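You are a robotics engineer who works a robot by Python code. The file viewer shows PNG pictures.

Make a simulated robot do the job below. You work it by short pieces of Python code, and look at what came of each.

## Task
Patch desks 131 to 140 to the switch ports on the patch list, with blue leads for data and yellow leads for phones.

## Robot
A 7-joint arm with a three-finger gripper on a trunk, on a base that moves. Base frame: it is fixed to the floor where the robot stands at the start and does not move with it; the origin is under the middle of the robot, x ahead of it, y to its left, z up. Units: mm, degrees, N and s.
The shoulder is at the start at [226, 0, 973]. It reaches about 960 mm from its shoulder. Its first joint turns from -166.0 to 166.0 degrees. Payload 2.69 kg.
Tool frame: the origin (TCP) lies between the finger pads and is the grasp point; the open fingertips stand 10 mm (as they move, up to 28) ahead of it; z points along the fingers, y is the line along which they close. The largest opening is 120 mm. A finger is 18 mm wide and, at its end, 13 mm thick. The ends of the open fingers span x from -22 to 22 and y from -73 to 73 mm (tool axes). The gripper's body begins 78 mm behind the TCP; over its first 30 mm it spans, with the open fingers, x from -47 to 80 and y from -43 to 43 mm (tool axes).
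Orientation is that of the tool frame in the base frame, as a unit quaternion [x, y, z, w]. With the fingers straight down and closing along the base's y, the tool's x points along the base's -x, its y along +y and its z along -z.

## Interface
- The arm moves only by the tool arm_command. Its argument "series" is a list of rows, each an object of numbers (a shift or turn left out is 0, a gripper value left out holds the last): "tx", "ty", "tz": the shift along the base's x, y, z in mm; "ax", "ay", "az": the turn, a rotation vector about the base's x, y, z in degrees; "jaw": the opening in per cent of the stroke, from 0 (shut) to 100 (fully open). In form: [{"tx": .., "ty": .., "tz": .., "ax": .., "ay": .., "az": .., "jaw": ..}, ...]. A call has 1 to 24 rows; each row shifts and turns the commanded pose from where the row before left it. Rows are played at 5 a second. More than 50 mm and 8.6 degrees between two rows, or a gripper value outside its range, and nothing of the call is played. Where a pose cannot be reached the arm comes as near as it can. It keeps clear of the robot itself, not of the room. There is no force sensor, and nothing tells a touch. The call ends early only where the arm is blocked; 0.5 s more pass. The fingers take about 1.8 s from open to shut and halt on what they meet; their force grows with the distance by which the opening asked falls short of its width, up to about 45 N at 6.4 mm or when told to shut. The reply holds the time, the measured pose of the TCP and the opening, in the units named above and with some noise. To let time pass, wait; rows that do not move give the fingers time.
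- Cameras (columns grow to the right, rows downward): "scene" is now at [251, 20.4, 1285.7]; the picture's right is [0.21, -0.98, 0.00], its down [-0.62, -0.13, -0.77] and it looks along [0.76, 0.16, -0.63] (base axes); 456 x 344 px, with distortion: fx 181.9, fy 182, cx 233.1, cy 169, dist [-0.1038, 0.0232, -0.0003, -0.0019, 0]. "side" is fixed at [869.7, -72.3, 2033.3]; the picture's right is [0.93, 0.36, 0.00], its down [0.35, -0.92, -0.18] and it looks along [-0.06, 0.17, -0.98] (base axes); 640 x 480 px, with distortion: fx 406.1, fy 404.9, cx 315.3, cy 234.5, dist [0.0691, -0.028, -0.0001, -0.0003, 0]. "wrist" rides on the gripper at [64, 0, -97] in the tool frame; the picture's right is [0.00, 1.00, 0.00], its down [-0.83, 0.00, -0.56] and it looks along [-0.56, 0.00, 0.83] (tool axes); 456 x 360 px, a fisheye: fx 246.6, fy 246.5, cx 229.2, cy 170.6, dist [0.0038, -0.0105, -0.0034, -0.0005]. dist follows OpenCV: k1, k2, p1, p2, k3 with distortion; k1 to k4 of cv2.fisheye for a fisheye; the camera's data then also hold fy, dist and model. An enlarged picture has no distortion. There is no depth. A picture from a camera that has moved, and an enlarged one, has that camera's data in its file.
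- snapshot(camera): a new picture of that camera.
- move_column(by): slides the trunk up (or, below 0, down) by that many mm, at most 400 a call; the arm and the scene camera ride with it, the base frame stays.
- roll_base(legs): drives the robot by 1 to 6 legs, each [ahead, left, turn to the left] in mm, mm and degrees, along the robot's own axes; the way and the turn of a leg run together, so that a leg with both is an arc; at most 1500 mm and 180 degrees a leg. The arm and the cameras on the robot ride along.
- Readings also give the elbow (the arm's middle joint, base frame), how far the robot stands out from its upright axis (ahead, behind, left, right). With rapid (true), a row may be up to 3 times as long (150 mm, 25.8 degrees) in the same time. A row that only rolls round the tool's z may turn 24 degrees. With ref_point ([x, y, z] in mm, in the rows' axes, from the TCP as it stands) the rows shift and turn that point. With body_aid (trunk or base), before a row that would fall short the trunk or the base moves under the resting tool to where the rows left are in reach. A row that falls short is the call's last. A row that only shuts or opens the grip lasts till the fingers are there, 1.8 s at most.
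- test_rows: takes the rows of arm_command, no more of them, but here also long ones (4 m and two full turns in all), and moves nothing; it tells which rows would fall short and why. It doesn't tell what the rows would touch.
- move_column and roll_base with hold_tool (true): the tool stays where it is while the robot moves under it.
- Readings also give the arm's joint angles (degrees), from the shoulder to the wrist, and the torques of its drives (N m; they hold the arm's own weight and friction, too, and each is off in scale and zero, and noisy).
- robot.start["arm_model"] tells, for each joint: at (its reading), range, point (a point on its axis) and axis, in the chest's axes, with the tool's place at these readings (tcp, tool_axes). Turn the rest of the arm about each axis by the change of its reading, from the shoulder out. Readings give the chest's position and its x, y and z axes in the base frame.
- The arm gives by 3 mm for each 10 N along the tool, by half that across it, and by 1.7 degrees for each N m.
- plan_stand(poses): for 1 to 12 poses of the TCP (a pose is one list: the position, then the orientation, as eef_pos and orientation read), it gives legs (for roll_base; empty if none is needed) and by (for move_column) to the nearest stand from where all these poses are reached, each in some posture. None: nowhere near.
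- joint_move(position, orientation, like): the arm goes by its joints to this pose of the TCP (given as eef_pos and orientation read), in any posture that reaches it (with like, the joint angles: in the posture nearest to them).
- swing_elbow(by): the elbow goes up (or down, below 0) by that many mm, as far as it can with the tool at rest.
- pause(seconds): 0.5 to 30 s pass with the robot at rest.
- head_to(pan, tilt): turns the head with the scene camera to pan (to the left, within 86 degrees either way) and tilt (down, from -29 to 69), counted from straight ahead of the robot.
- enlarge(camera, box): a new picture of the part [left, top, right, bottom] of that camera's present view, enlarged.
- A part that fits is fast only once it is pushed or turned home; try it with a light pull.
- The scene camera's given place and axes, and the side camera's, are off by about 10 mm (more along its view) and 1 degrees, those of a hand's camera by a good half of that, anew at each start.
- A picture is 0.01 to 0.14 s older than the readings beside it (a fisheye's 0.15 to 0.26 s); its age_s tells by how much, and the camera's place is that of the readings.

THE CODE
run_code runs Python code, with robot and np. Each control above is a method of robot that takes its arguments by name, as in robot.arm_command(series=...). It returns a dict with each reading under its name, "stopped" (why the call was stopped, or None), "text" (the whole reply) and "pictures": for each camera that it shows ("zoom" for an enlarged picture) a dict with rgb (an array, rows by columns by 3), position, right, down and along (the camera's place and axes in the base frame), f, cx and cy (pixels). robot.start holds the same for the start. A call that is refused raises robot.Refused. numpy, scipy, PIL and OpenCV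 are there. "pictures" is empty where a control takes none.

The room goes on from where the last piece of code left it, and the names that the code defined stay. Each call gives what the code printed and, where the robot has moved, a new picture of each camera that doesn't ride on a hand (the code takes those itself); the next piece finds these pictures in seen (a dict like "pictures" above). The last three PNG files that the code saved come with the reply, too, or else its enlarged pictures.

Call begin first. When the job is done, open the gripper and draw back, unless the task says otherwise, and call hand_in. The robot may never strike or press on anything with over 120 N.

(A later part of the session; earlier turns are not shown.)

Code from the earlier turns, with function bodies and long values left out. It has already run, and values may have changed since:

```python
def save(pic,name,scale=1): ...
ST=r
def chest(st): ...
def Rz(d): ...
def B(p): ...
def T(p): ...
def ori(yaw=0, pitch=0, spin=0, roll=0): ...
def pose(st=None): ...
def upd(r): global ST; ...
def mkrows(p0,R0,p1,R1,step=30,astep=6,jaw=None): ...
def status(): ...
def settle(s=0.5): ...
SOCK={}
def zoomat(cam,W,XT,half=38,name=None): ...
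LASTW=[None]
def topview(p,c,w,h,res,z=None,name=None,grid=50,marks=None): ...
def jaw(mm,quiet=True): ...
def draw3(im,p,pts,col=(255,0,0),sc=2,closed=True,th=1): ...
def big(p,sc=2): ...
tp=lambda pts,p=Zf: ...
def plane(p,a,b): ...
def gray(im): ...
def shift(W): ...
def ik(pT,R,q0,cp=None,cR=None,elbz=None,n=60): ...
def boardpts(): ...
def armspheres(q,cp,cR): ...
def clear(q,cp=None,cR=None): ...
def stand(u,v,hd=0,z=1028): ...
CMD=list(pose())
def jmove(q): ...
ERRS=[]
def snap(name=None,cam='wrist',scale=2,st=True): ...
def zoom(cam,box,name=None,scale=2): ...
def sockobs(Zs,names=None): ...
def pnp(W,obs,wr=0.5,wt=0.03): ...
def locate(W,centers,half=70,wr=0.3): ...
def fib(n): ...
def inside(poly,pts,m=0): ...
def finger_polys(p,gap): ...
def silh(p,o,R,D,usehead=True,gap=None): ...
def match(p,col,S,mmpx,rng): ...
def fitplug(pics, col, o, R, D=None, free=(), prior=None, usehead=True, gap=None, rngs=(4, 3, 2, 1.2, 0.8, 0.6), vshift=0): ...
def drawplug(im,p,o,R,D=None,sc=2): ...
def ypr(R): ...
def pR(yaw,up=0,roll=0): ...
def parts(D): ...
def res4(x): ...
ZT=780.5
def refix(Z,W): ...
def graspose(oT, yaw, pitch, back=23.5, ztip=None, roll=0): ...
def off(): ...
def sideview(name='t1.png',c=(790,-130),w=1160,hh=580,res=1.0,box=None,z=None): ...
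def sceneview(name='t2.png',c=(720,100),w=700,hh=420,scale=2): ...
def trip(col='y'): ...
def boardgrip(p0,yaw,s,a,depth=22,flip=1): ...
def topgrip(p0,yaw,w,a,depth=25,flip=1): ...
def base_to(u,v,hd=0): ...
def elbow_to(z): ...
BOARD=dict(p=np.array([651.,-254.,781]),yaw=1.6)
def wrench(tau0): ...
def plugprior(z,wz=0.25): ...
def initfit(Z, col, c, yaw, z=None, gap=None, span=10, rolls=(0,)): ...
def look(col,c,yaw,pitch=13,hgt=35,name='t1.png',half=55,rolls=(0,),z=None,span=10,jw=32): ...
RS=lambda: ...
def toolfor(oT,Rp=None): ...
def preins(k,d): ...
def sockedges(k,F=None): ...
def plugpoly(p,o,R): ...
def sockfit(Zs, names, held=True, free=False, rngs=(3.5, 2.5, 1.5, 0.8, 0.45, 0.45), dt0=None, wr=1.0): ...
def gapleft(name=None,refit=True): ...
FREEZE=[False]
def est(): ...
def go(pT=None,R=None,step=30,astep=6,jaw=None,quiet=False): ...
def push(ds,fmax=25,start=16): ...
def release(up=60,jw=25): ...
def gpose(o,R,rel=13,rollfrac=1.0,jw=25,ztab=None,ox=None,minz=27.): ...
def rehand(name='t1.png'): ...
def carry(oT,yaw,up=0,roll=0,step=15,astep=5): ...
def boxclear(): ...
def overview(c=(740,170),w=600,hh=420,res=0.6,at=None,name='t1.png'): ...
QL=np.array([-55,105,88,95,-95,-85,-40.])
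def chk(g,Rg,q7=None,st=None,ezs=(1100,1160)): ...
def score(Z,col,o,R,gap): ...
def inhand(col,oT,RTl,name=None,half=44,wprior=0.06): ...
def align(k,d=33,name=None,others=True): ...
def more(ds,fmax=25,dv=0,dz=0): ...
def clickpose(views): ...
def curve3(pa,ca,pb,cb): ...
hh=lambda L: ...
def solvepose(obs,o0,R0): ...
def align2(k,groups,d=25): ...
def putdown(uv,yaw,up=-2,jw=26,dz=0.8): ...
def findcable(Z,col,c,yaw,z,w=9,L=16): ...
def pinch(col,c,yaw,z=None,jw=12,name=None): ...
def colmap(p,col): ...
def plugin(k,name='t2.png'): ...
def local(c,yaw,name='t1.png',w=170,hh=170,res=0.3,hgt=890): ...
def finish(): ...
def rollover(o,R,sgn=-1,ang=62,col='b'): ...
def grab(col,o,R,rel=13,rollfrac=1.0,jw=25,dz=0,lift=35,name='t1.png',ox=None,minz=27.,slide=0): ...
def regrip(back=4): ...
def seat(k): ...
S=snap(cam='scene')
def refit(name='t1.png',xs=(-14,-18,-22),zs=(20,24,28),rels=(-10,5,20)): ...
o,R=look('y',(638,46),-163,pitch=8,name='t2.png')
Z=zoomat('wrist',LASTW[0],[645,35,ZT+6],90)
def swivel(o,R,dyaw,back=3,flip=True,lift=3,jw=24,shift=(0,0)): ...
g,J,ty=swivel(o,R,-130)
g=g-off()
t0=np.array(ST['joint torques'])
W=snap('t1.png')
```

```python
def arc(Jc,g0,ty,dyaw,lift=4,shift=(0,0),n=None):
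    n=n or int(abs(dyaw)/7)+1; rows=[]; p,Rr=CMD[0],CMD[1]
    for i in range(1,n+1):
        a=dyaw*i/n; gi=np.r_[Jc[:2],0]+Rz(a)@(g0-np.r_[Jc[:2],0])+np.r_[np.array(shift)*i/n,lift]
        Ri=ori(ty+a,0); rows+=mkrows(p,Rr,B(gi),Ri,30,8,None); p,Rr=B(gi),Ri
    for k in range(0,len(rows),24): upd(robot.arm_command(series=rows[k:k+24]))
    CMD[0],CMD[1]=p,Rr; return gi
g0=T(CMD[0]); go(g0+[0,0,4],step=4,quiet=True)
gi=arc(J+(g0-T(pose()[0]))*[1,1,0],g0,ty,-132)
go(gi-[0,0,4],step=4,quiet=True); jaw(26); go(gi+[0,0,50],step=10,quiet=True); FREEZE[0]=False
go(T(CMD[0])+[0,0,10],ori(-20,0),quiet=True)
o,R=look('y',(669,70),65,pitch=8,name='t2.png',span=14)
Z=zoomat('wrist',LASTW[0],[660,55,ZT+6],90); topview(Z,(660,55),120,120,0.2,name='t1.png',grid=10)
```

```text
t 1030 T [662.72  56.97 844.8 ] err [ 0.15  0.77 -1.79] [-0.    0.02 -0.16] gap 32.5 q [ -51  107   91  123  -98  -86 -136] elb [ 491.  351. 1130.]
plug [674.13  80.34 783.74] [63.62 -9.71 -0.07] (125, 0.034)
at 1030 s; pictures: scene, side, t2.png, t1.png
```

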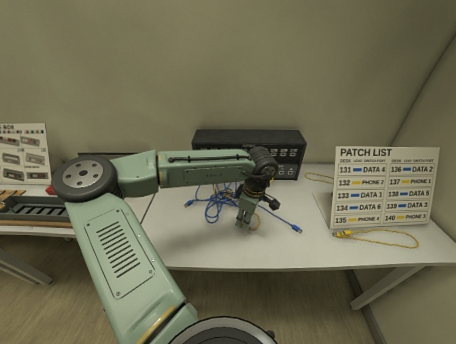

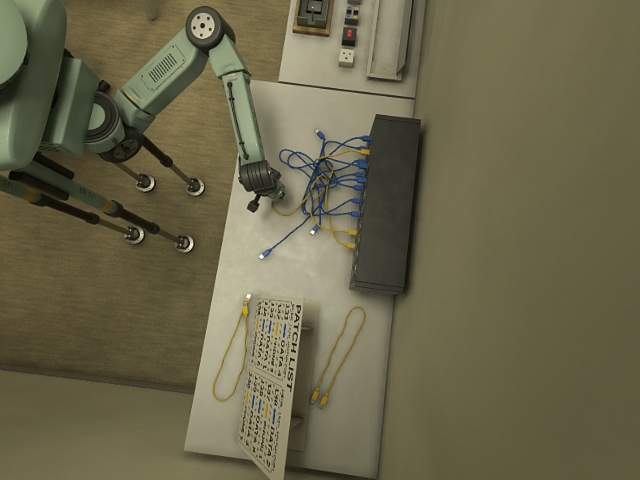

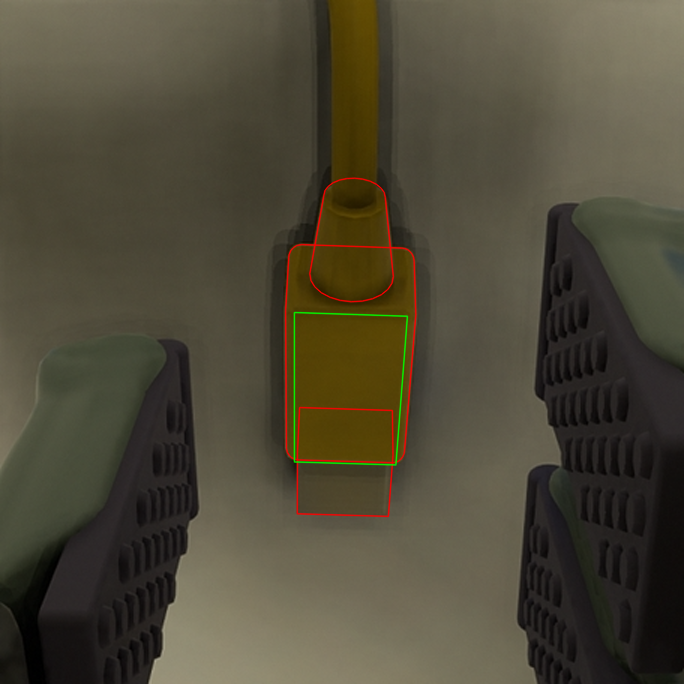

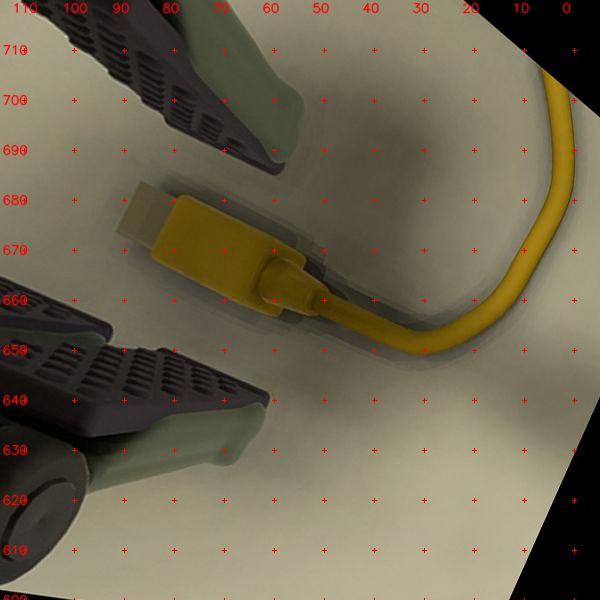

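```python
grab('y',o,R,rel=8,minz=25,lift=35)
carry([700,40,880],40,step=12)
carry([760,-10,940],10,step=14)
carry([830,SOCK['137'][1],955],0,step=14)
status()
sceneview('t2.png',c=(720,100),w=560,hh=420)
```

```text
low -2.6 grip [-24.24   0.6   25.  ]
down force [ 0.1  0.2 -1. ] gap 14.8
inhand [-23.98   0.72  24.41] score [np.float64(0.79), np.float64(0.79), np.float64(0.79), np.float64(0.79), np.float64(0.79)] (105, 0.053) gap 14.5
rel [0.31 8.32 0.19]
t 1040 T [801.88 -27.64 975.  ] err [-1.35 -0.65 -1.85] [-0.   -0.09  0.11] gap 14.5 q [ -33  107   80   90 -100  -95  -58] elb [ 556.  263. 1139.]
at 1040 s; pictures: scene, side, t1.png, t2.png
```

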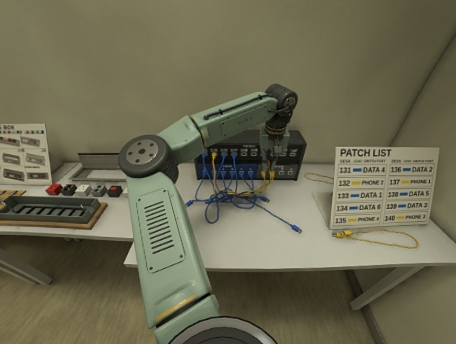

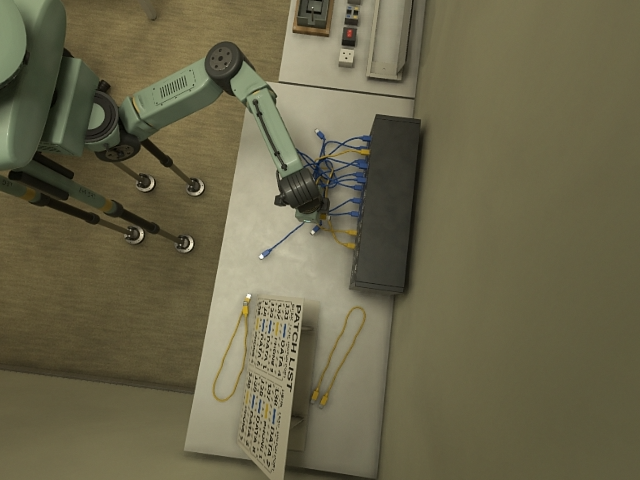

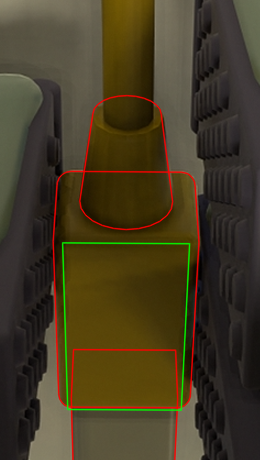

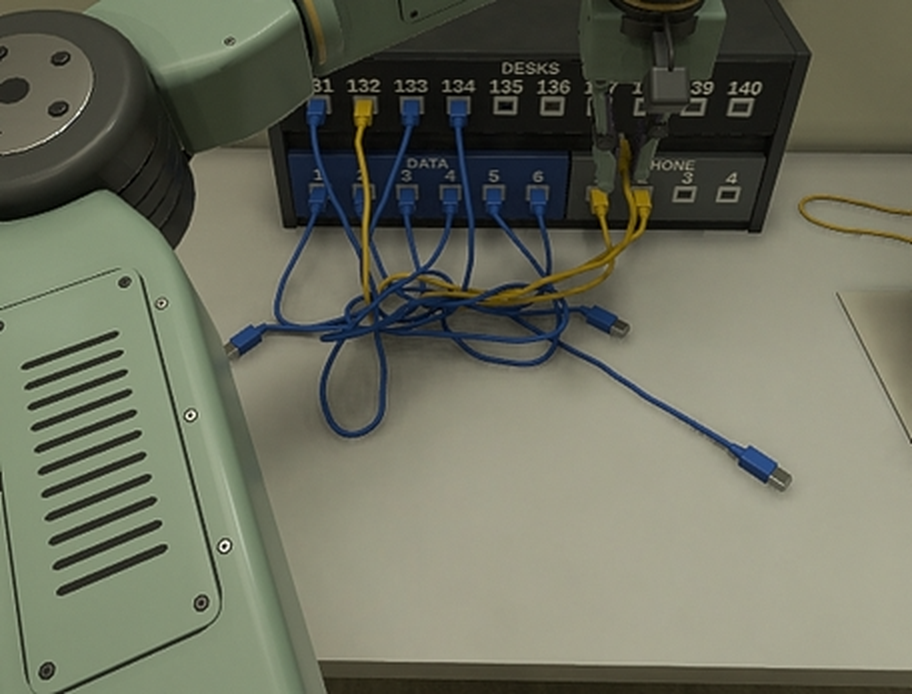

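```python
seat('137')
status()
go([800,60,1020],quiet=True)
overview(c=(760,100),w=460,hh=320,res=0.42,at=[790,100,1020],name='t1.png')
```

```text
inhand [-23.89   0.78  24.3 ] score [np.float64(0.73), np.float64(0.73), np.float64(0.73), np.float64(0.73), np.float64(0.71)] (98, 0.053) gap 14.5
rel [0.19 8.45 0.29]
box/finger beyond face (np.float64(7.3), np.float64(-1.3))
{'board': 186, 'rack': 39, 'table': 213, 'wall': 175}
plug in hand moved [ 0.17 -0.04 -0.18] [-0.03  0.17  0.07] (108, 0.053)
cam corr [1.78 1.11 0.73] [-0.1   0.07 -0.04] ({'137': 61, '139': 69, '140': 70}, 0.06)
plug vs socket [-31.28   0.08   0.61] ypr [ 0.19  0.13 -0.33] tilt 0.0
F -11:[ 1  0 -2] -8:[ 2  0 -2] -4:[ 7  0 -2] -1:[ 8  0 -1] 1.5:[ 8  1 -2] 3.5:[11  0 -2] gap 15.0
gap left -0.0 slip [ 0.2 -0.1 -0.2] [-0.4  0.6 -0. ]
F 0:[ 3  0 -2] -2:[-4  3 -2] gap 15.0
gap left 0.1 slip [ 0.2 -0.1 -0.1] [-0.4  0.6  0.1]
137 done
t 1059 T [ 875.51  -25.5  1008.1 ] err [-1.32  1.65 -0.86] [-0.02 -0.22 -0.09] gap 25.4 q [-23 108  82  67 -98 -98 -46] elb [ 579.  205. 1145.]
at 1062 s; pictures: scene, side, t2.png, t1.png
```

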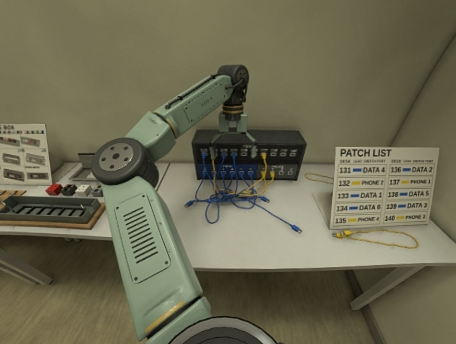

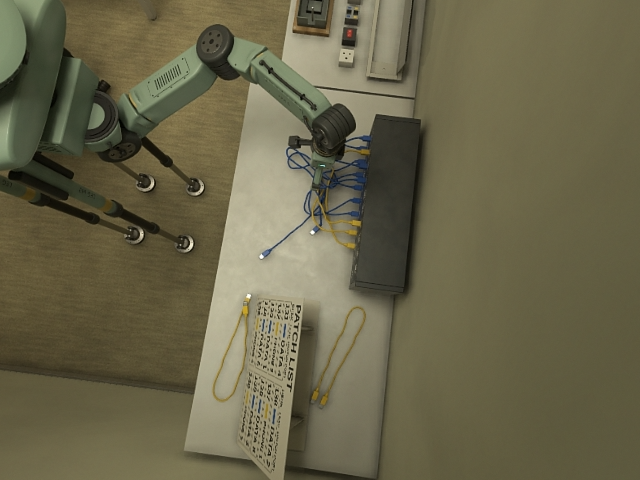

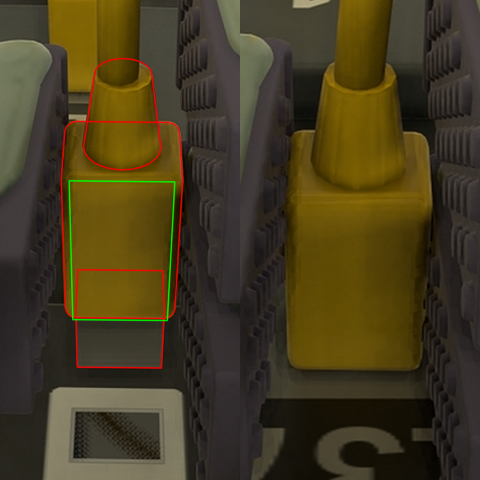

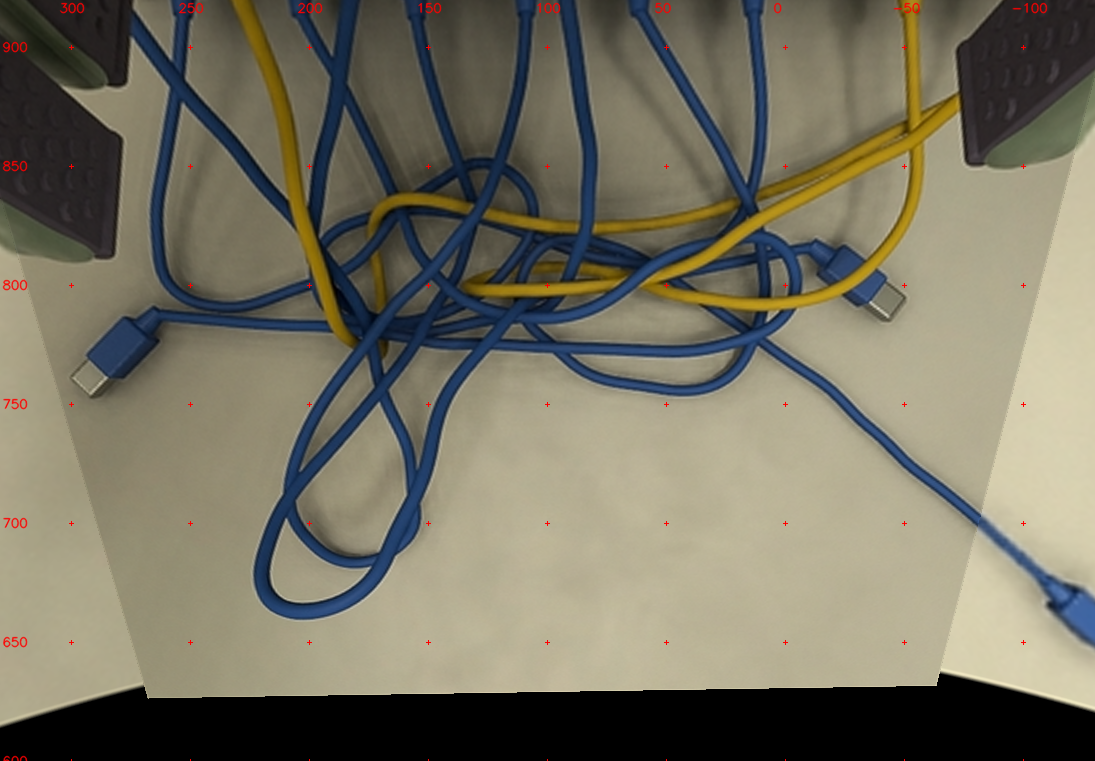

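```python
S=snap(cam='scene'); Z=zoomat('scene',S,[810,-10,815],260); save(Z,'t2.png',2)
go([770,-60,1000],ori(0,0),jaw=80,quiet=True); W=snap(); Z=zoomat('wrist',W,[815,-20,790],200); save(Z,'t1.png',2)
```

```text
Traceback (most recent call last):
  File "code151", line 1, in <module>
    S=snap(cam='scene'); Z=zoomat('scene',S,[810,-10,815],260); save(Z,'t2.png',2)
                           ~~~~~~^^^^^^^^^^^^^^^^^^^^^^^^^^^^^
  File "code11", line 16, in zoomat
    return zoom(cam,[x-half,y-half,x+half,y+half],name)
  File "code27", line 19, in zoom
    r=robot.enlarge(camera=cam,box=[int(b) for b in box]); p=dict(r['pictures']['zoom'])
Refused: -64 is not a number from 0 to 456
at 1062 s; pictures: none, as the robot has not moved
```

```python
go([790,-60,1010],ori(0,0),jaw=80,quiet=True); W=snap(); Z=zoomat('wrist',W,[815,-20,790],110); save(Z,'t1.png',2)
go([790,150,1030],quiet=True)
S=snap(cam='scene'); Z=zoomat('scene',S,[810,-10,815],80); save(Z,'t2.png',2)
```

```text
at 1066 s; pictures: scene, side, t1.png, t2.png
```

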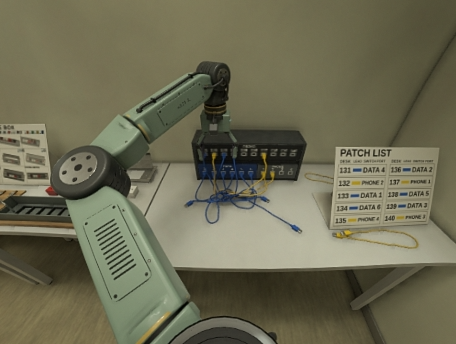

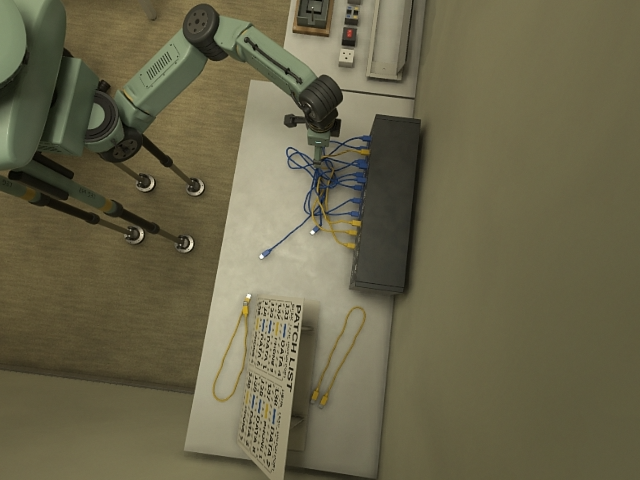

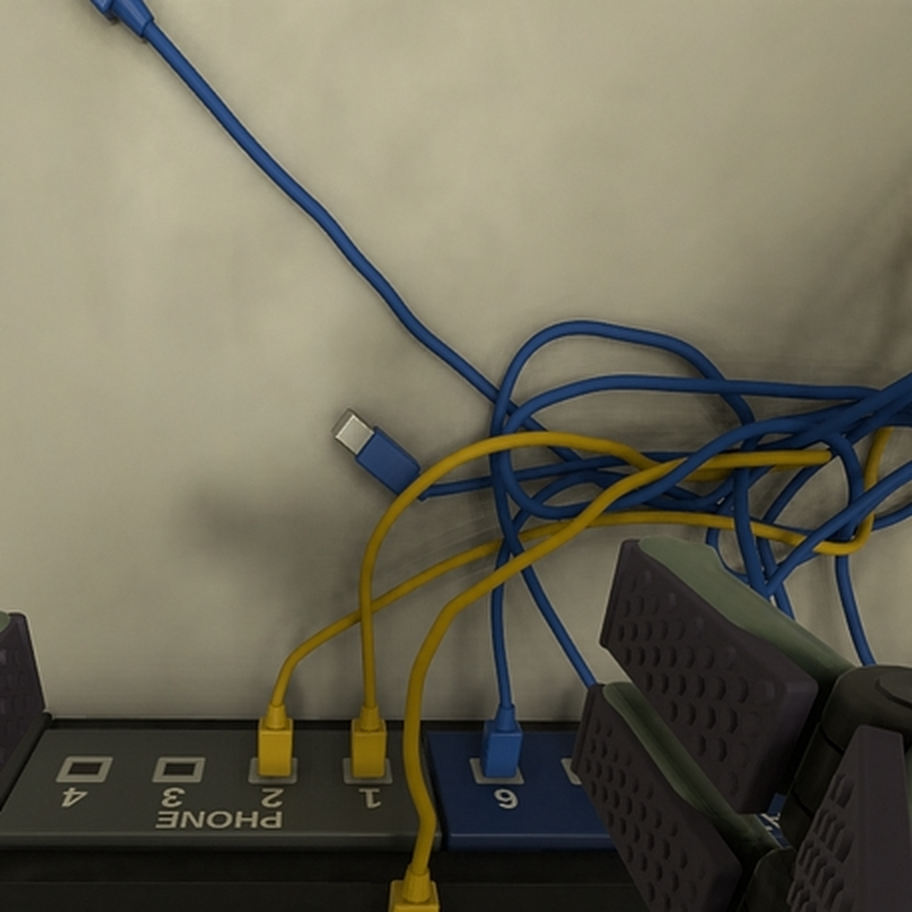

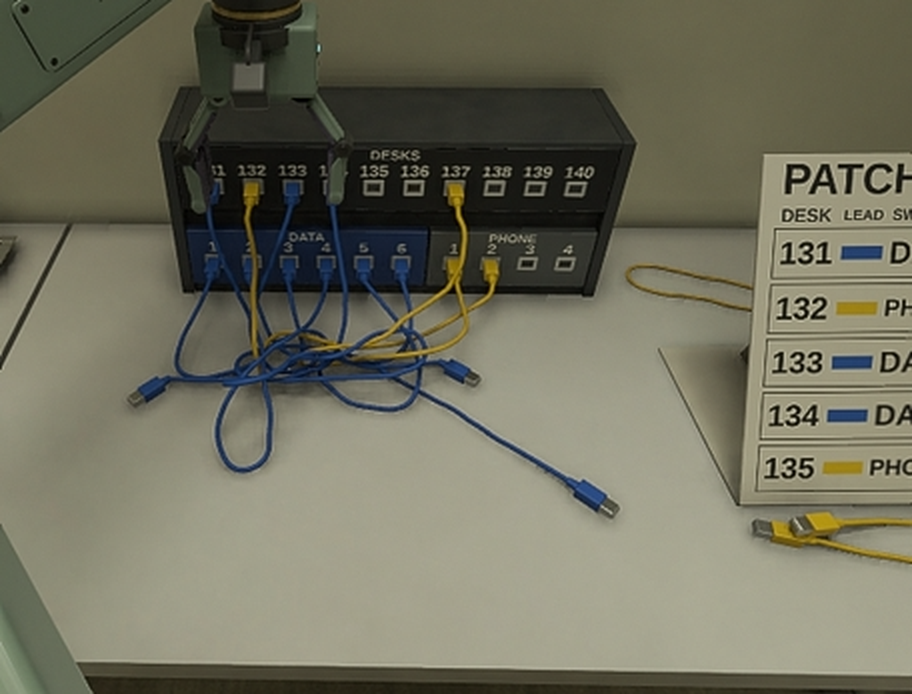

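```python
for c,yaw,q7 in [((930,-280),75,-120),((915,-330),-105,60),((950,-255),0,-40)]:
    print(c,yaw)
    for st in [(70,100),(70,0),(70,-80)]:
        chk(np.r_[c,ZT+28.5],ori(yaw,0),q7,st,ezs=(1130,))
print(BOARD)
print(ST['robot stands out'] if 'robot stands out' in ST else list(ST.keys()))
```

```text
(930, -280) 75
(70, 100) 1130 [  29  105  172   28 -172  -73 -108] err 19.4 margin -25 {'board': 6, 'rack': 27, 'table': 72, 'wall': 110}
(70, 0) 1130 [  12  109  147   45 -147  -72 -111] err 0.0 margin 0 {'board': 9, 'rack': 35, 'table': 63, 'wall': 99}
(70, -80) 1130 [  -6  108  125   58 -125  -73 -116] err 0.0 margin 16 {'board': 15, 'rack': 35, 'table': 63, 'wall': 99}
(915, -330) -105
(70, 100) 1130 [  33  104  173   25 -173  -72   69] err 25.9 margin -26 {'board': -18, 'rack': 25, 'table': 72, 'wall': 131}
(70, 0) 1130 [  28  110  179   40 -179  -71   77] err 0.1 margin -32 {'board': -11, 'rack': 36, 'table': 63, 'wall': 114}
(70, -80) 1130 [  -1  108  126   57 -126  -73   61] err 0.0 margin 16 {'board': -5, 'rack': 36, 'table': 63, 'wall': 114}
(950, -255) 0
(70, 100) 1130 [  27  105  174   27 -174  -73  -30] err 20.7 margin -27 {'board': 27, 'rack': 0, 'table': 73, 'wall': 92}
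(70, 0) 1130 [  21  110  180   39 -180  -71  -21] err 0.2 margin -33 {'board': 17, 'rack': 10, 'table': 63, 'wall': 79}
(70, -80) 1130 [  -5  108  131   52 -131  -73  -34] err 0.0 margin 16 {'board': 32, 'rack': 10, 'table': 63, 'wall': 79}
{'p': array([ 651., -254.,  781.]), 'yaw': 1.6}
['stopped', 'text', 'time', 'eef_pos', 'orientation', 'finger_gap', 'joint angles', 'joint torques', 'elbow', "joints allow a turn about the tool's z of", 'trunk travel left (down, up)', 'robot x, y, heading', 'stands out', 'chest position', 'chest axes', 'head pan, tilt', 'pictures']
at 1066 s; pictures: none, as the robot has not moved
```

```python
print(ST['stands out'], ST['trunk travel left (down, up)'])
res=[]
import itertools
for c,cy in [((932,-275),72),((945,-255),45)]:
  for yaw in (cy,cy-180):
    for pit in (-20,-10,0,10,20):
      for rol in (-15,-8,0,8,15):
        Rg=ori(yaw,pit,roll=rol); g=np.r_[c,ZT+3]-T(Rg[:,2])*25
        for st in [(70,-30),(70,-100)]:
          for ez in (1130,1220):
            q0=QL.copy(); q0[0]=-5; q0[3]=60; q0[6]=-40-yaw
            a=stand(*st,z=1038); q,e,m=ik(g,Rg,q0,*a,elbz=ez)
            if e<0.5 and m>5:
                cl=clear(q,*a); res.append((min(cl['board'],cl['rack']),c,yaw,pit,rol,st,ez,q.round().astype(int).tolist(),cl))
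res.sort(key=lambda a:-a[0])
for r in res[:14]: print(r)
```

```text
[813.0, 306.0, 306.0, 306.0] [-608.0, 5.0]
(17, (932, -275), 72, 0, 0, (70, -100), 1130, [-9, 108, 123, 60, -123, -73, -112], {'board': 17, 'rack': 30, 'table': 63, 'wall': 97})
(16, (932, -275), 72, 0, 0, (70, -30), 1130, [3, 109, 134, 50, -135, -72, -111], {'board': 16, 'rack': 30, 'table': 63, 'wall': 97})
(15, (932, -275), 72, 0, -8, (70, -30), 1130, [-7, 108, 119, 65, -115, -66, -123], {'board': 15, 'rack': 24, 'table': 61, 'wall': 112})
(13, (932, -275), 72, 0, -8, (70, -100), 1130, [-17, 107, 114, 72, -110, -66, -121], {'board': 13, 'rack': 24, 'table': 61, 'wall': 112})
(12, (945, -255), 45, 10, -8, (70, -30), 1130, [-8, 107, 118, 68, -106, -66, -101], {'board': 12, 'rack': 13, 'table': 60, 'wall': 108})
(10, (945, -255), 45, 0, 0, (70, -30), 1130, [4, 109, 139, 48, -139, -72, -79], {'board': 30, 'rack': 10, 'table': 63, 'wall': 84})
(10, (945, -255), 45, 0, 0, (70, -100), 1130, [-9, 108, 126, 57, -126, -73, -81], {'board': 31, 'rack': 10, 'table': 63, 'wall': 84})
(9, (945, -255), 45, 10, -8, (70, -100), 1130, [-19, 107, 114, 75, -102, -66, -99], {'board': 9, 'rack': 13, 'table': 60, 'wall': 108})
(6, (945, -255), 45, 10, 0, (70, -30), 1130, [1, 108, 128, 56, -117, -72, -93], {'board': 6, 'rack': 23, 'table': 61, 'wall': 98})
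(6, (945, -255), 45, 10, 0, (70, -100), 1130, [-11, 108, 119, 65, -109, -73, -93], {'board': 6, 'rack': 23, 'table': 61, 'wall': 98})
(5, (932, -275), 72, 0, -15, (70, -30), 1130, [-12, 107, 114, 75, -104, -61, -131], {'board': 5, 'rack': 24, 'table': 59, 'wall': 124})
(5, (945, -255), 45, 10, -15, (70, -30), 1130, [-14, 107, 114, 77, -99, -60, -107], {'board': 11, 'rack': 5, 'table': 57, 'wall': 117})
(5, (945, -255), 45, 10, -15, (70, -100), 1130, [-24, 107, 111, 83, -97, -59, -104], {'board': 9, 'rack': 5, 'table': 57, 'wall': 117})
(3, (932, -275), 72, 0, -15, (70, -100), 1130, [-22, 107, 111, 81, -101, -61, -128], {'board': 3, 'rack': 24, 'table': 59, 'wall': 124})
at 1066 s; pictures: none, as the robot has not moved
```

```python
for c,yaw in [((932,-275),72),((940,-268),66)]:
    print(c)
    for st in [(70,-60),(130,-60),(130,20),(160,50),(160,-30)]:
        chk(np.r_[c,ZT+28.5],ori(yaw,0),-110,st,ezs=(1130,1220))
```

```text
(932, -275)
(70, -60) 1130 [  -3  108  128   55 -128  -73 -112] err 0.0 margin 16 {'board': 18, 'rack': 30, 'table': 63, 'wall': 97}
(70, -60) 1220 [  16  121  174   58 -174  -59  -94] err 26.9 margin -27 {'board': 27, 'rack': 30, 'table': 85, 'wall': 94}
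(130, -60) 1130 [ -14  107  112   75 -113  -74 -126] err 0.0 margin 17 {'board': 43, 'rack': 30, 'table': 63, 'wall': 97}
(130, -60) 1220 [   6  125  155   75 -155  -56 -107] err 0.0 margin -8 {'board': 36, 'rack': 30, 'table': 63, 'wall': 97}
(130, 20) 1130 [  -1  108  119   64 -119  -74 -127] err 0.0 margin 16 {'board': 44, 'rack': 30, 'table': 63, 'wall': 97}
(130, 20) 1220 [  24  124  174   65 -174  -57 -102] err 9.3 margin -27 {'board': 32, 'rack': 30, 'table': 70, 'wall': 97}
(160, 50) 1130 [   0  107  116   68 -117  -74 -133] err 0.0 margin 17 {'board': 53, 'rack': 29, 'table': 63, 'wall': 97}
(160, 50) 1220 [  31  125  180   69 -180  -56 -103] err 0.7 margin -33 {'board': 33, 'rack': 30, 'table': 63, 'wall': 98}
(160, -30) 1130 [ -13  107  110   80 -111  -74 -133] err 0.0 margin 17 {'board': 53, 'rack': 29, 'table': 63, 'wall': 97}
(160, -30) 1220 [   2  125  145   80 -145  -56 -118] err 0.0 margin -1 {'board': 48, 'rack': 30, 'table': 63, 'wall': 97}
(940, -268)
(70, -60) 1130 [  -2  108  131   53 -131  -73 -103] err 0.0 margin 16 {'board': 23, 'rack': 23, 'table': 63, 'wall': 89}
(70, -60) 1220 [  15  121  175   56 -175  -60  -86] err 28.9 margin -28 {'board': 30, 'rack': 23, 'table': 87, 'wall': 86}
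(130, -60) 1130 [ -14  107  113   73 -114  -74 -119] err 0.0 margin 17 {'board': 49, 'rack': 23, 'table': 63, 'wall': 89}
(130, -60) 1220 [   8  125  160   73 -160  -56  -97] err 0.0 margin -13 {'board': 39, 'rack': 23, 'table': 63, 'wall': 89}
(130, 20) 1130 [  -1  108  120   63 -120  -73 -119] err 0.0 margin 16 {'board': 50, 'rack': 23, 'table': 63, 'wall': 89}
(130, 20) 1220 [  23  123  173   64 -173  -57  -96] err 14.8 margin -26 {'board': 40, 'rack': 23, 'table': 76, 'wall': 87}
(160, 50) 1130 [   0  107  117   67 -117  -74 -125] err 0.0 margin 17 {'board': 61, 'rack': 23, 'table': 63, 'wall': 89}
(160, 50) 1220 [  30  124  180   68 -180  -57  -96] err 1.0 margin -33 {'board': 38, 'rack': 22, 'table': 63, 'wall': 90}
(160, -30) 1130 [ -13  107  111   78 -111  -74 -125] err 0.0 margin 17 {'board': 60, 'rack': 23, 'table': 63, 'wall': 89}
(160, -30) 1220 [   3  125  147   78 -147  -56 -109] err 0.0 margin -1 {'board': 52, 'rack': 23, 'table': 63, 'wall': 89}
at 1066 s; pictures: none, as the robot has not moved
```

```python
go([700,60,1090],ori(0,0),jaw=30/1.2,quiet=True)
base_to(140,10)
go([900,-200,1090],ori(40,0),quiet=True)
go([932,-275,1060],ori(72,0),quiet=True); elbow_to(1200); status(); print(clear(ST['joint angles']))
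W=snap('t2.png'); topview(W,(900,-330),400,260,0.5,name='t1.png',grid=50,z=ZT+2.5)
```

```text
base [137.71   6.42] -0.09999999999999964
t 1069 T [ 809.45  -33.42 1088.4 ] err [0. 0. 0.] [0. 0. 0.] gap 29.7 q [ -49  115   67   96 -119 -108  -56] elb [ 597.  230. 1195.]
t 1074 T [ 931.82 -275.46 1059.6 ] err [-0.18 -0.46 -0.4 ] [ 0.41 -0.03 -0.31] gap 29.7 q [   2  119  100   47 -118 -103 -121] elb [ 681.  -36. 1200.]
{'board': 123, 'rack': 121, 'table': 247, 'wall': 97}
at 1074 s; pictures: scene, side, t2.png, t1.png
```

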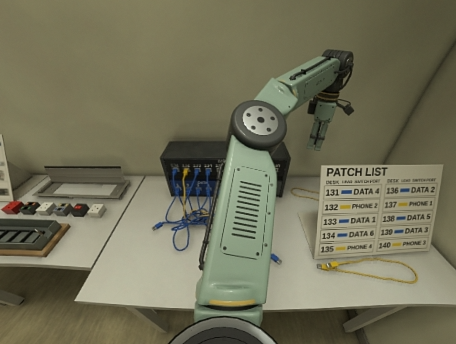

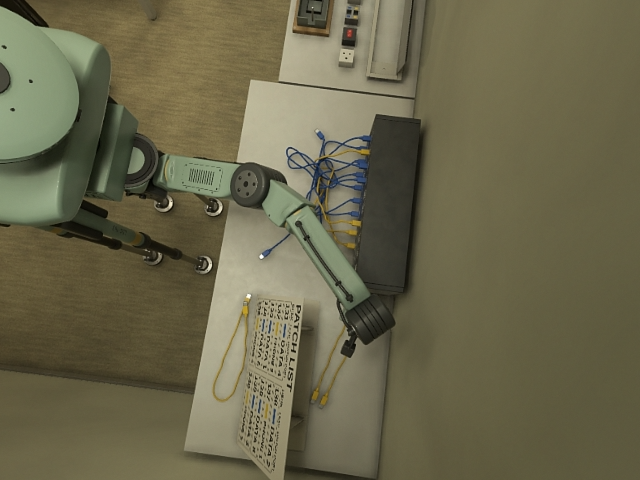

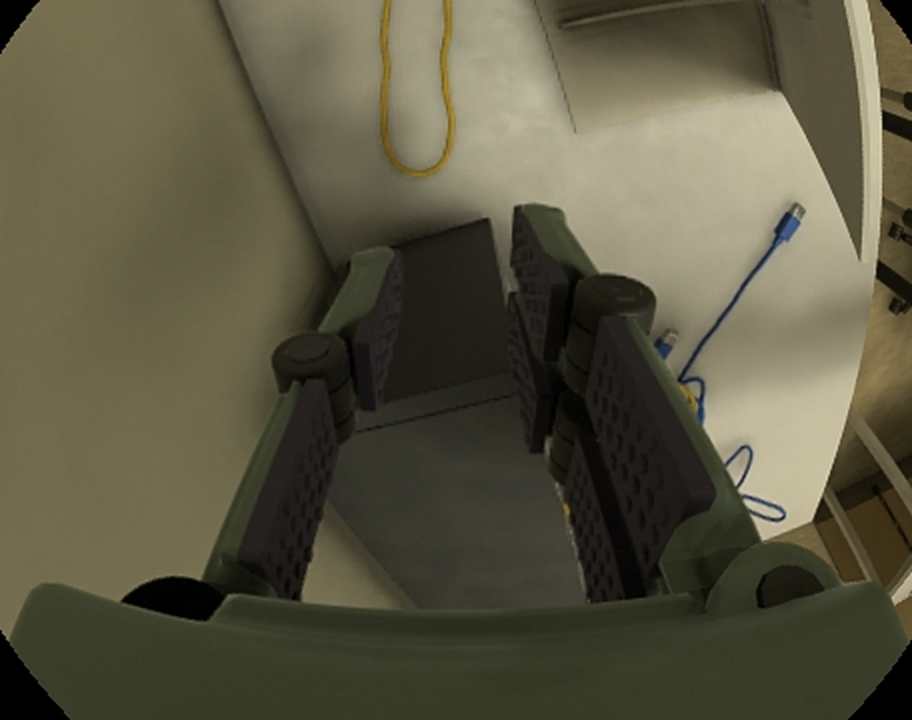

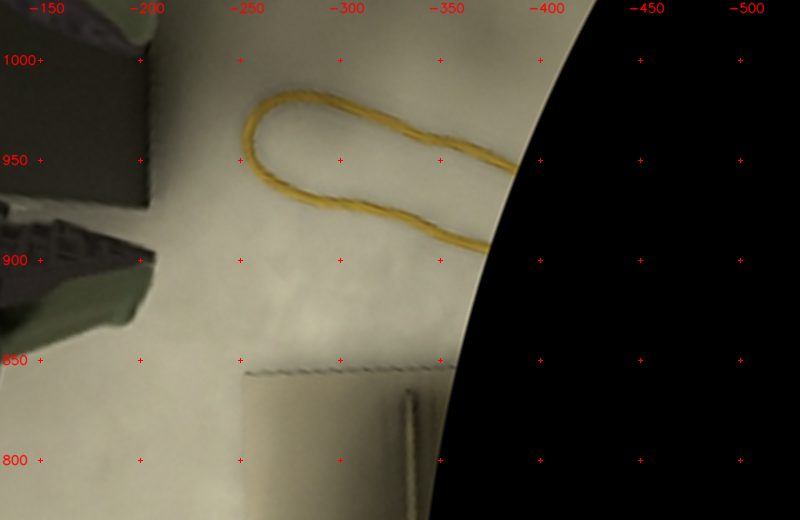

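```python
for z in (980,920,860):
    go([931,-284,z],ori(75,0),step=20,quiet=True); status(); print(clear(ST['joint angles']))
    assert min(clear(ST['joint angles']).values())>15
```

```text
t 1076 T [ 931.01 -285.03  979.1 ] err [ 0.01 -1.03 -0.9 ] [ 0.1   0.06 -0.14] gap 29.7 q [  -3  113   98   58 -114  -95 -130] elb [ 701.  -14. 1166.]
{'board': 88, 'rack': 63, 'table': 233, 'wall': 98}
t 1077 T [ 929.75 -285.14  918.8 ] err [-1.25 -1.14 -1.2 ] [ 0.1   0.06 -0.14] gap 29.7 q [  -4  108   99   63 -110  -91 -132] elb [ 709.    1. 1136.]
{'board': 86, 'rack': 40, 'table': 172, 'wall': 99}
t 1078 T [ 929.47 -283.74  858.6 ] err [-1.53  0.26 -1.4 ] [ 0.1   0.06 -0.14] gap 29.7 q [  -5  105  103   67 -109  -85 -134] elb [ 715.    5. 1117.]
{'board': 58, 'rack': 39, 'table': 113, 'wall': 100}
at 1078 s; pictures: scene, side
```

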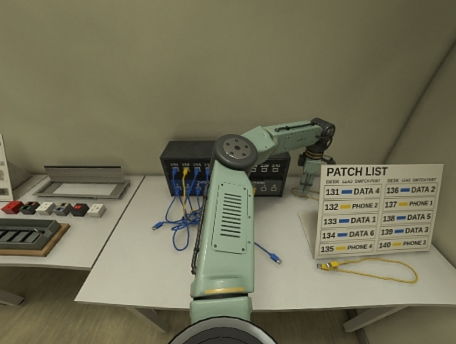

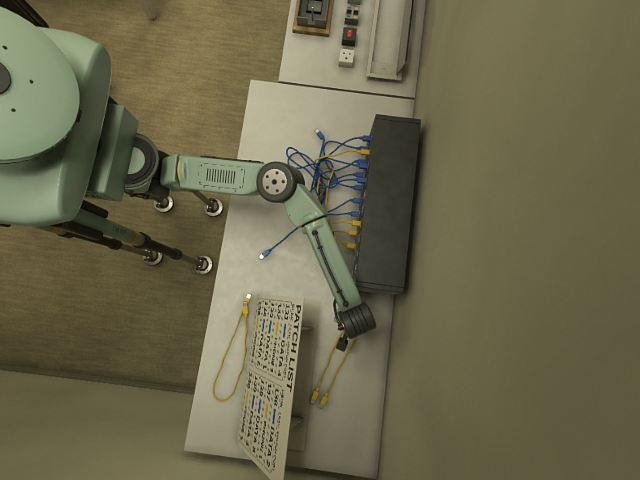

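```python
elbow_to(1150); print(clear(ST['joint angles']))
g,y=pinch('y',(931,-284),75,name='t1.png'); status(); print(clear(ST['joint angles']))
go(g+[0,0,30],step=8,quiet=True); W=snap('t2.png'); status()
```

```text
{'board': 61, 'rack': 39, 'table': 111, 'wall': 98}
cable [ 932.7  -284.59  783.5 ] 71.0
gap 1.3
t 1084 T [ 932.96 -283.74  809.1 ] err [-0.62  0.31 -0.75] [0.1  0.06 0.12] gap 1.3 q [  -3  106  114   66 -115  -76 -128] elb [ 715.   -8. 1121.]
{'board': 42, 'rack': 33, 'table': 63, 'wall': 94}
t 1085 T [ 932.96 -284.15  838.6 ] err [-0.61 -0.1  -1.25] [0.1  0.06 0.12] gap 0.6 q [  -3  109  114   66 -118  -78 -127] elb [ 710.   -9. 1136.]
at 1085 s; pictures: scene, side, t1.png, t2.png
```

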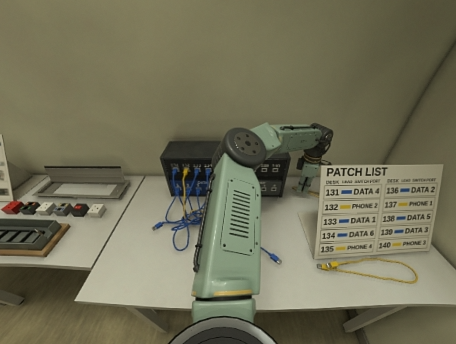

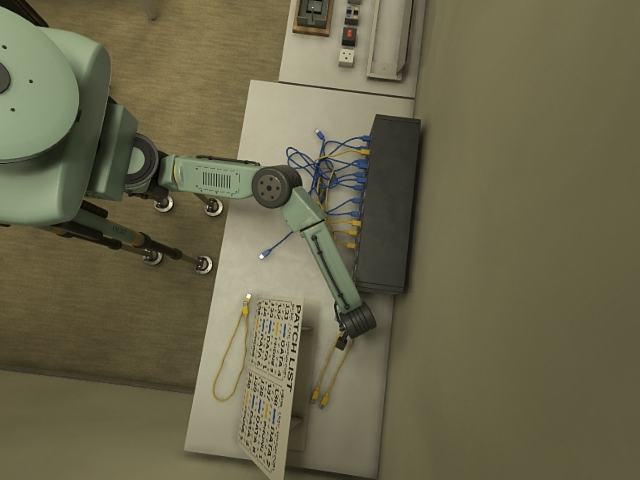

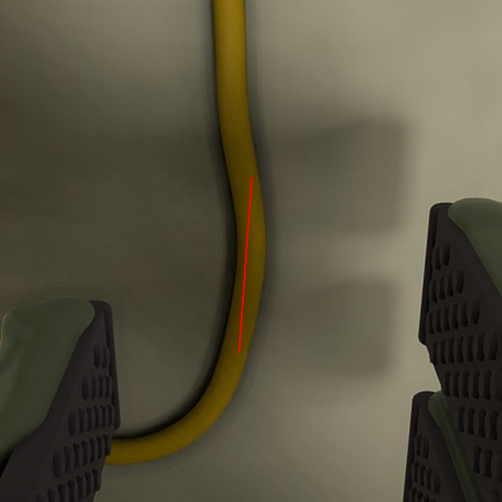

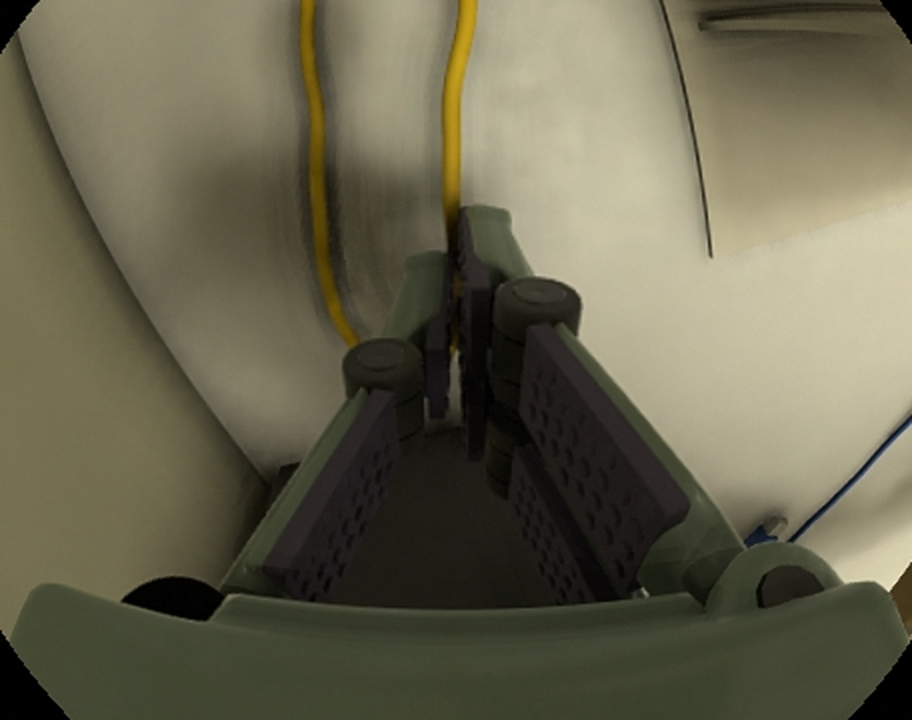

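```python
def pathchk(pts):
    q=np.array(ST['joint angles']); a=chest(ST)
    for p,yw in pts:
        q,e,m=ik(np.array(p,float),ori(yw,0),q,*a,elbz=ST['elbow'][2]+0.4*(p[2]-T(CMD[0])[2])); print(p,yw,q.round().astype(int),'e%.1f m%.0f'%(e,m),clear(q,*a))
pts=[((920,-280,930),72),((885,-255,965),72),((868,-215,980),72),((858,-160,990),75),((845,-90,1000),80)]
pathchk(pts)
```

```text
(920, -280, 930) 72 [  -5  115  106   66 -119  -86 -129] e0.0 m9 {'board': 73, 'rack': 37, 'table': 184, 'wall': 109}
(885, -255, 965) 72 [ -13  116   97   77 -117  -90 -134] e0.0 m8 {'board': 42, 'rack': 41, 'table': 219, 'wall': 144}
(868, -215, 980) 72 [ -21  117   92   84 -117  -91 -135] e0.0 m7 {'board': 36, 'rack': 45, 'table': 234, 'wall': 161}
(858, -160, 990) 75 [ -30  117   88   90 -117  -92 -136] e0.0 m7 {'board': 50, 'rack': 58, 'table': 244, 'wall': 171}
(845, -90, 1000) 80 [ -42  118   83   97 -118  -93 -137] e0.0 m6 {'board': 93, 'rack': 74, 'table': 250, 'wall': 184}
at 1085 s; pictures: none, as the robot has not moved
```

```python
for p,yw in pts:
    go(p,ori(yw,0),step=12,quiet=True); cl=clear(ST['joint angles']); print(cl,ST['finger_gap']); assert min(cl.values())>18
sideview('t1.png',c=(790,-280),w=760,hh=560,res=0.8)
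W=snap('t2.png')
```

```text
{'board': 73, 'rack': 38, 'table': 183, 'wall': 109} 0.7
{'board': 42, 'rack': 39, 'table': 217, 'wall': 144} 0.7
{'board': 36, 'rack': 46, 'table': 235, 'wall': 162} 0.7
{'board': 50, 'rack': 58, 'table': 239, 'wall': 171} 0.7
{'board': 93, 'rack': 74, 'table': 243, 'wall': 185} 0.7
at 1094 s; pictures: scene, side, t1.png, t2.png
```

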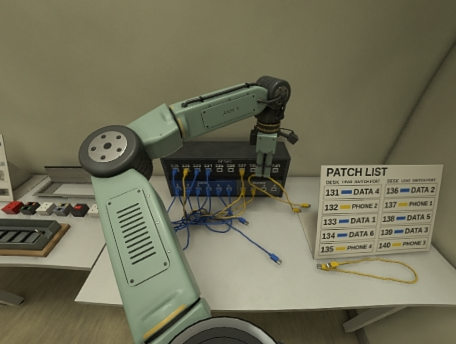

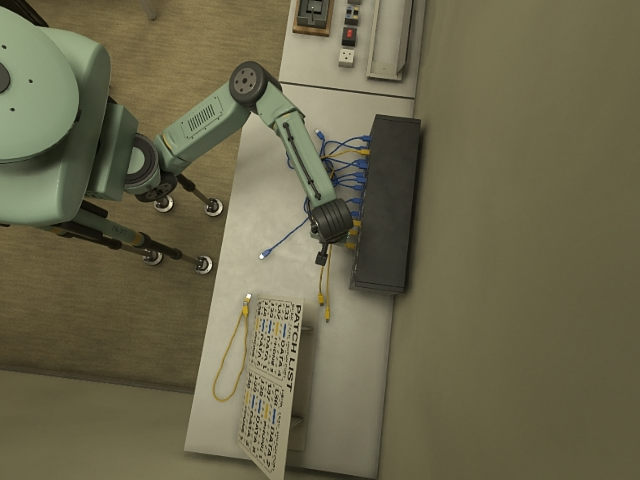

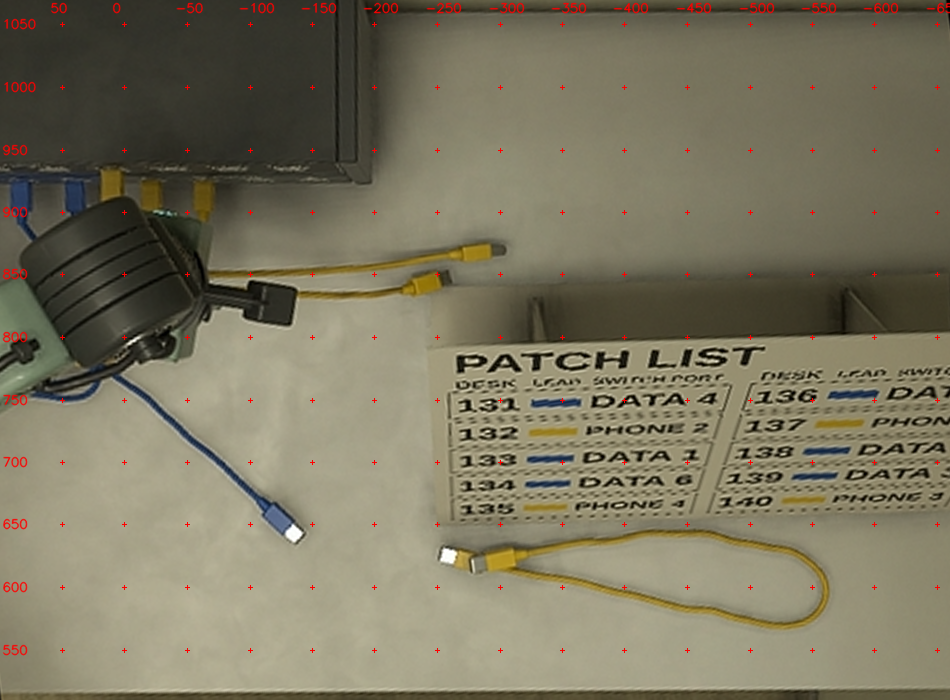

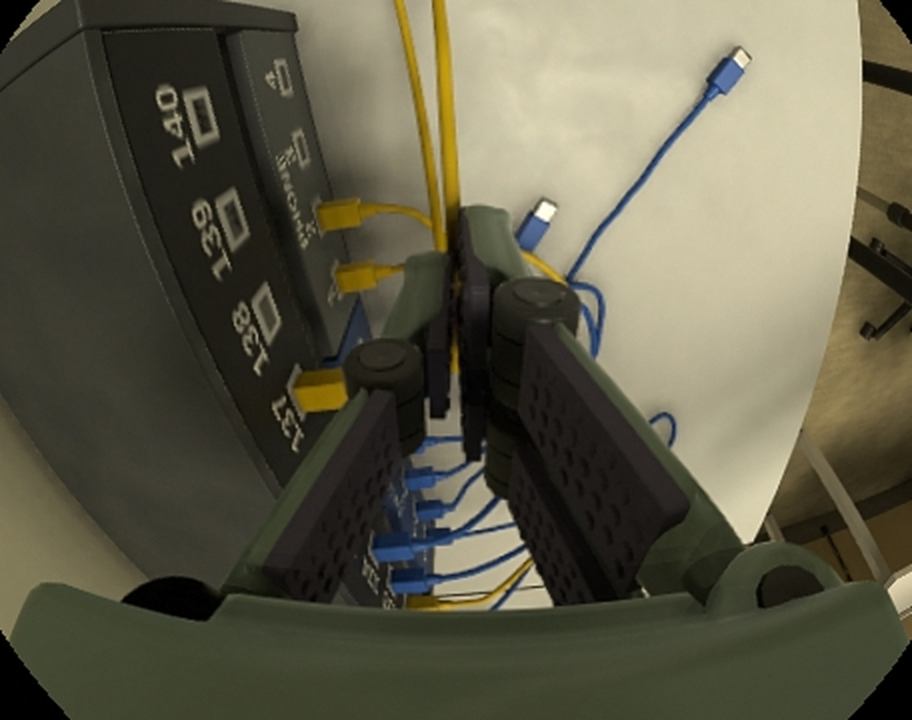

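```python
pts=[((800,-60,1000),85),((740,-90,990),85),((680,-140,950),80),((620,-175,890),75),((580,-180,840),70)]
pathchk(pts)
for st in [(40,-50),(20,-150)]:
    chk(np.array([580,-180,815.]),ori(100,0),-150,st,ezs=(1130,))
print(robot.start['arm_model'] if False else '')
```

```text
(800, -60, 1000) 85 [ -50  112   75  107 -116  -97 -147] e0.0 m12 {'board': 113, 'rack': 108, 'table': 245, 'wall': 229}
(740, -90, 990) 85 [ -50  111   71  118 -117  -96 -158] e0.1 m13 {'board': 100, 'rack': 156, 'table': 244, 'wall': 289}
(680, -140, 950) 80 [ -44  108   72  128 -115  -93 -168] e0.0 m4 {'board': 104, 'rack': 203, 'table': 204, 'wall': 349}
(620, -175, 890) 75 [ -36  105   78  137 -109  -87 -177] e0.0 m-5 {'board': 99, 'rack': 223, 'table': 144, 'wall': 338}
(580, -180, 840) 70 [ -32  102   85  144 -101  -83 -182] e0.0 m-10 {'board': 105, 'rack': 200, 'table': 94, 'wall': 323}
(40, -50) 1130 [ -45  105   94  135  -98  -76 -189] err 0.0 margin -17 {'board': 94, 'rack': 300, 'table': 69, 'wall': 440}
(20, -150) 1130 [ -63  105   94  136  -98  -76 -172] err 0.0 margin 0 {'board': 94, 'rack': 300, 'table': 69, 'wall': 440}
at 1094 s; pictures: none, as the robot has not moved
```

```python
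go([790,-70,1000],ori(85,0),step=12,quiet=True)
def base_hold(u,v,hd=0):
    x,y,h0=ST['robot x, y, heading']; tgt=B([u,v,0])[:2]; d=Rz(-h0)[:2,:2]@(tgt-np.array([x,y]))
    r=upd(robot.roll_base(legs=[[float(d[0]),float(d[1]),float(13.2+hd-h0)]],hold_tool=True))
    if r['stopped']: print('!!',r['stopped'])
    settle(); CMD[0],CMD[1]=pose(); ERRS.clear(); print('base',T([*ST['robot x, y, heading'][:2],0])[:2],ST['robot x, y, heading'][2]-13.2); status()
base_hold(20,-170)
pts=[((740,-90,990),100),((680,-140,950),110),((620,-175,890),105),((580,-180,840),100)]
pathchk(pts)
sideview('t1.png',c=(790,-180),w=760,hh=560,res=0.8)
```

```text
base [  20.35 -169.42] 0.20000000000000107
t 1101 T [789.82 -68.98 999.9 ] err [0. 0. 0.] [0. 0. 0.] gap 0.0 q [ -54  109   81   82 -108 -101 -117] elb [ 474.   86. 1156.]
(740, -90, 990) 100 [ -60  108   78   96 -110 -100 -140] e0.0 m15 {'board': 92, 'rack': 156, 'table': 244, 'wall': 289}
(680, -140, 950) 110 [ -63  106   77  112 -110  -96 -162] e0.0 m10 {'board': 76, 'rack': 203, 'table': 204, 'wall': 346}
(620, -175, 890) 105 [ -64  102   80  127 -106  -91 -169] e0.0 m3 {'board': 94, 'rack': 260, 'table': 144, 'wall': 409}
(580, -180, 840) 100 [ -67   99   85  136 -100  -86 -169] e0.1 m3 {'board': 105, 'rack': 300, 'table': 94, 'wall': 440}
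at 1101 s; pictures: scene, side, t1.png
```

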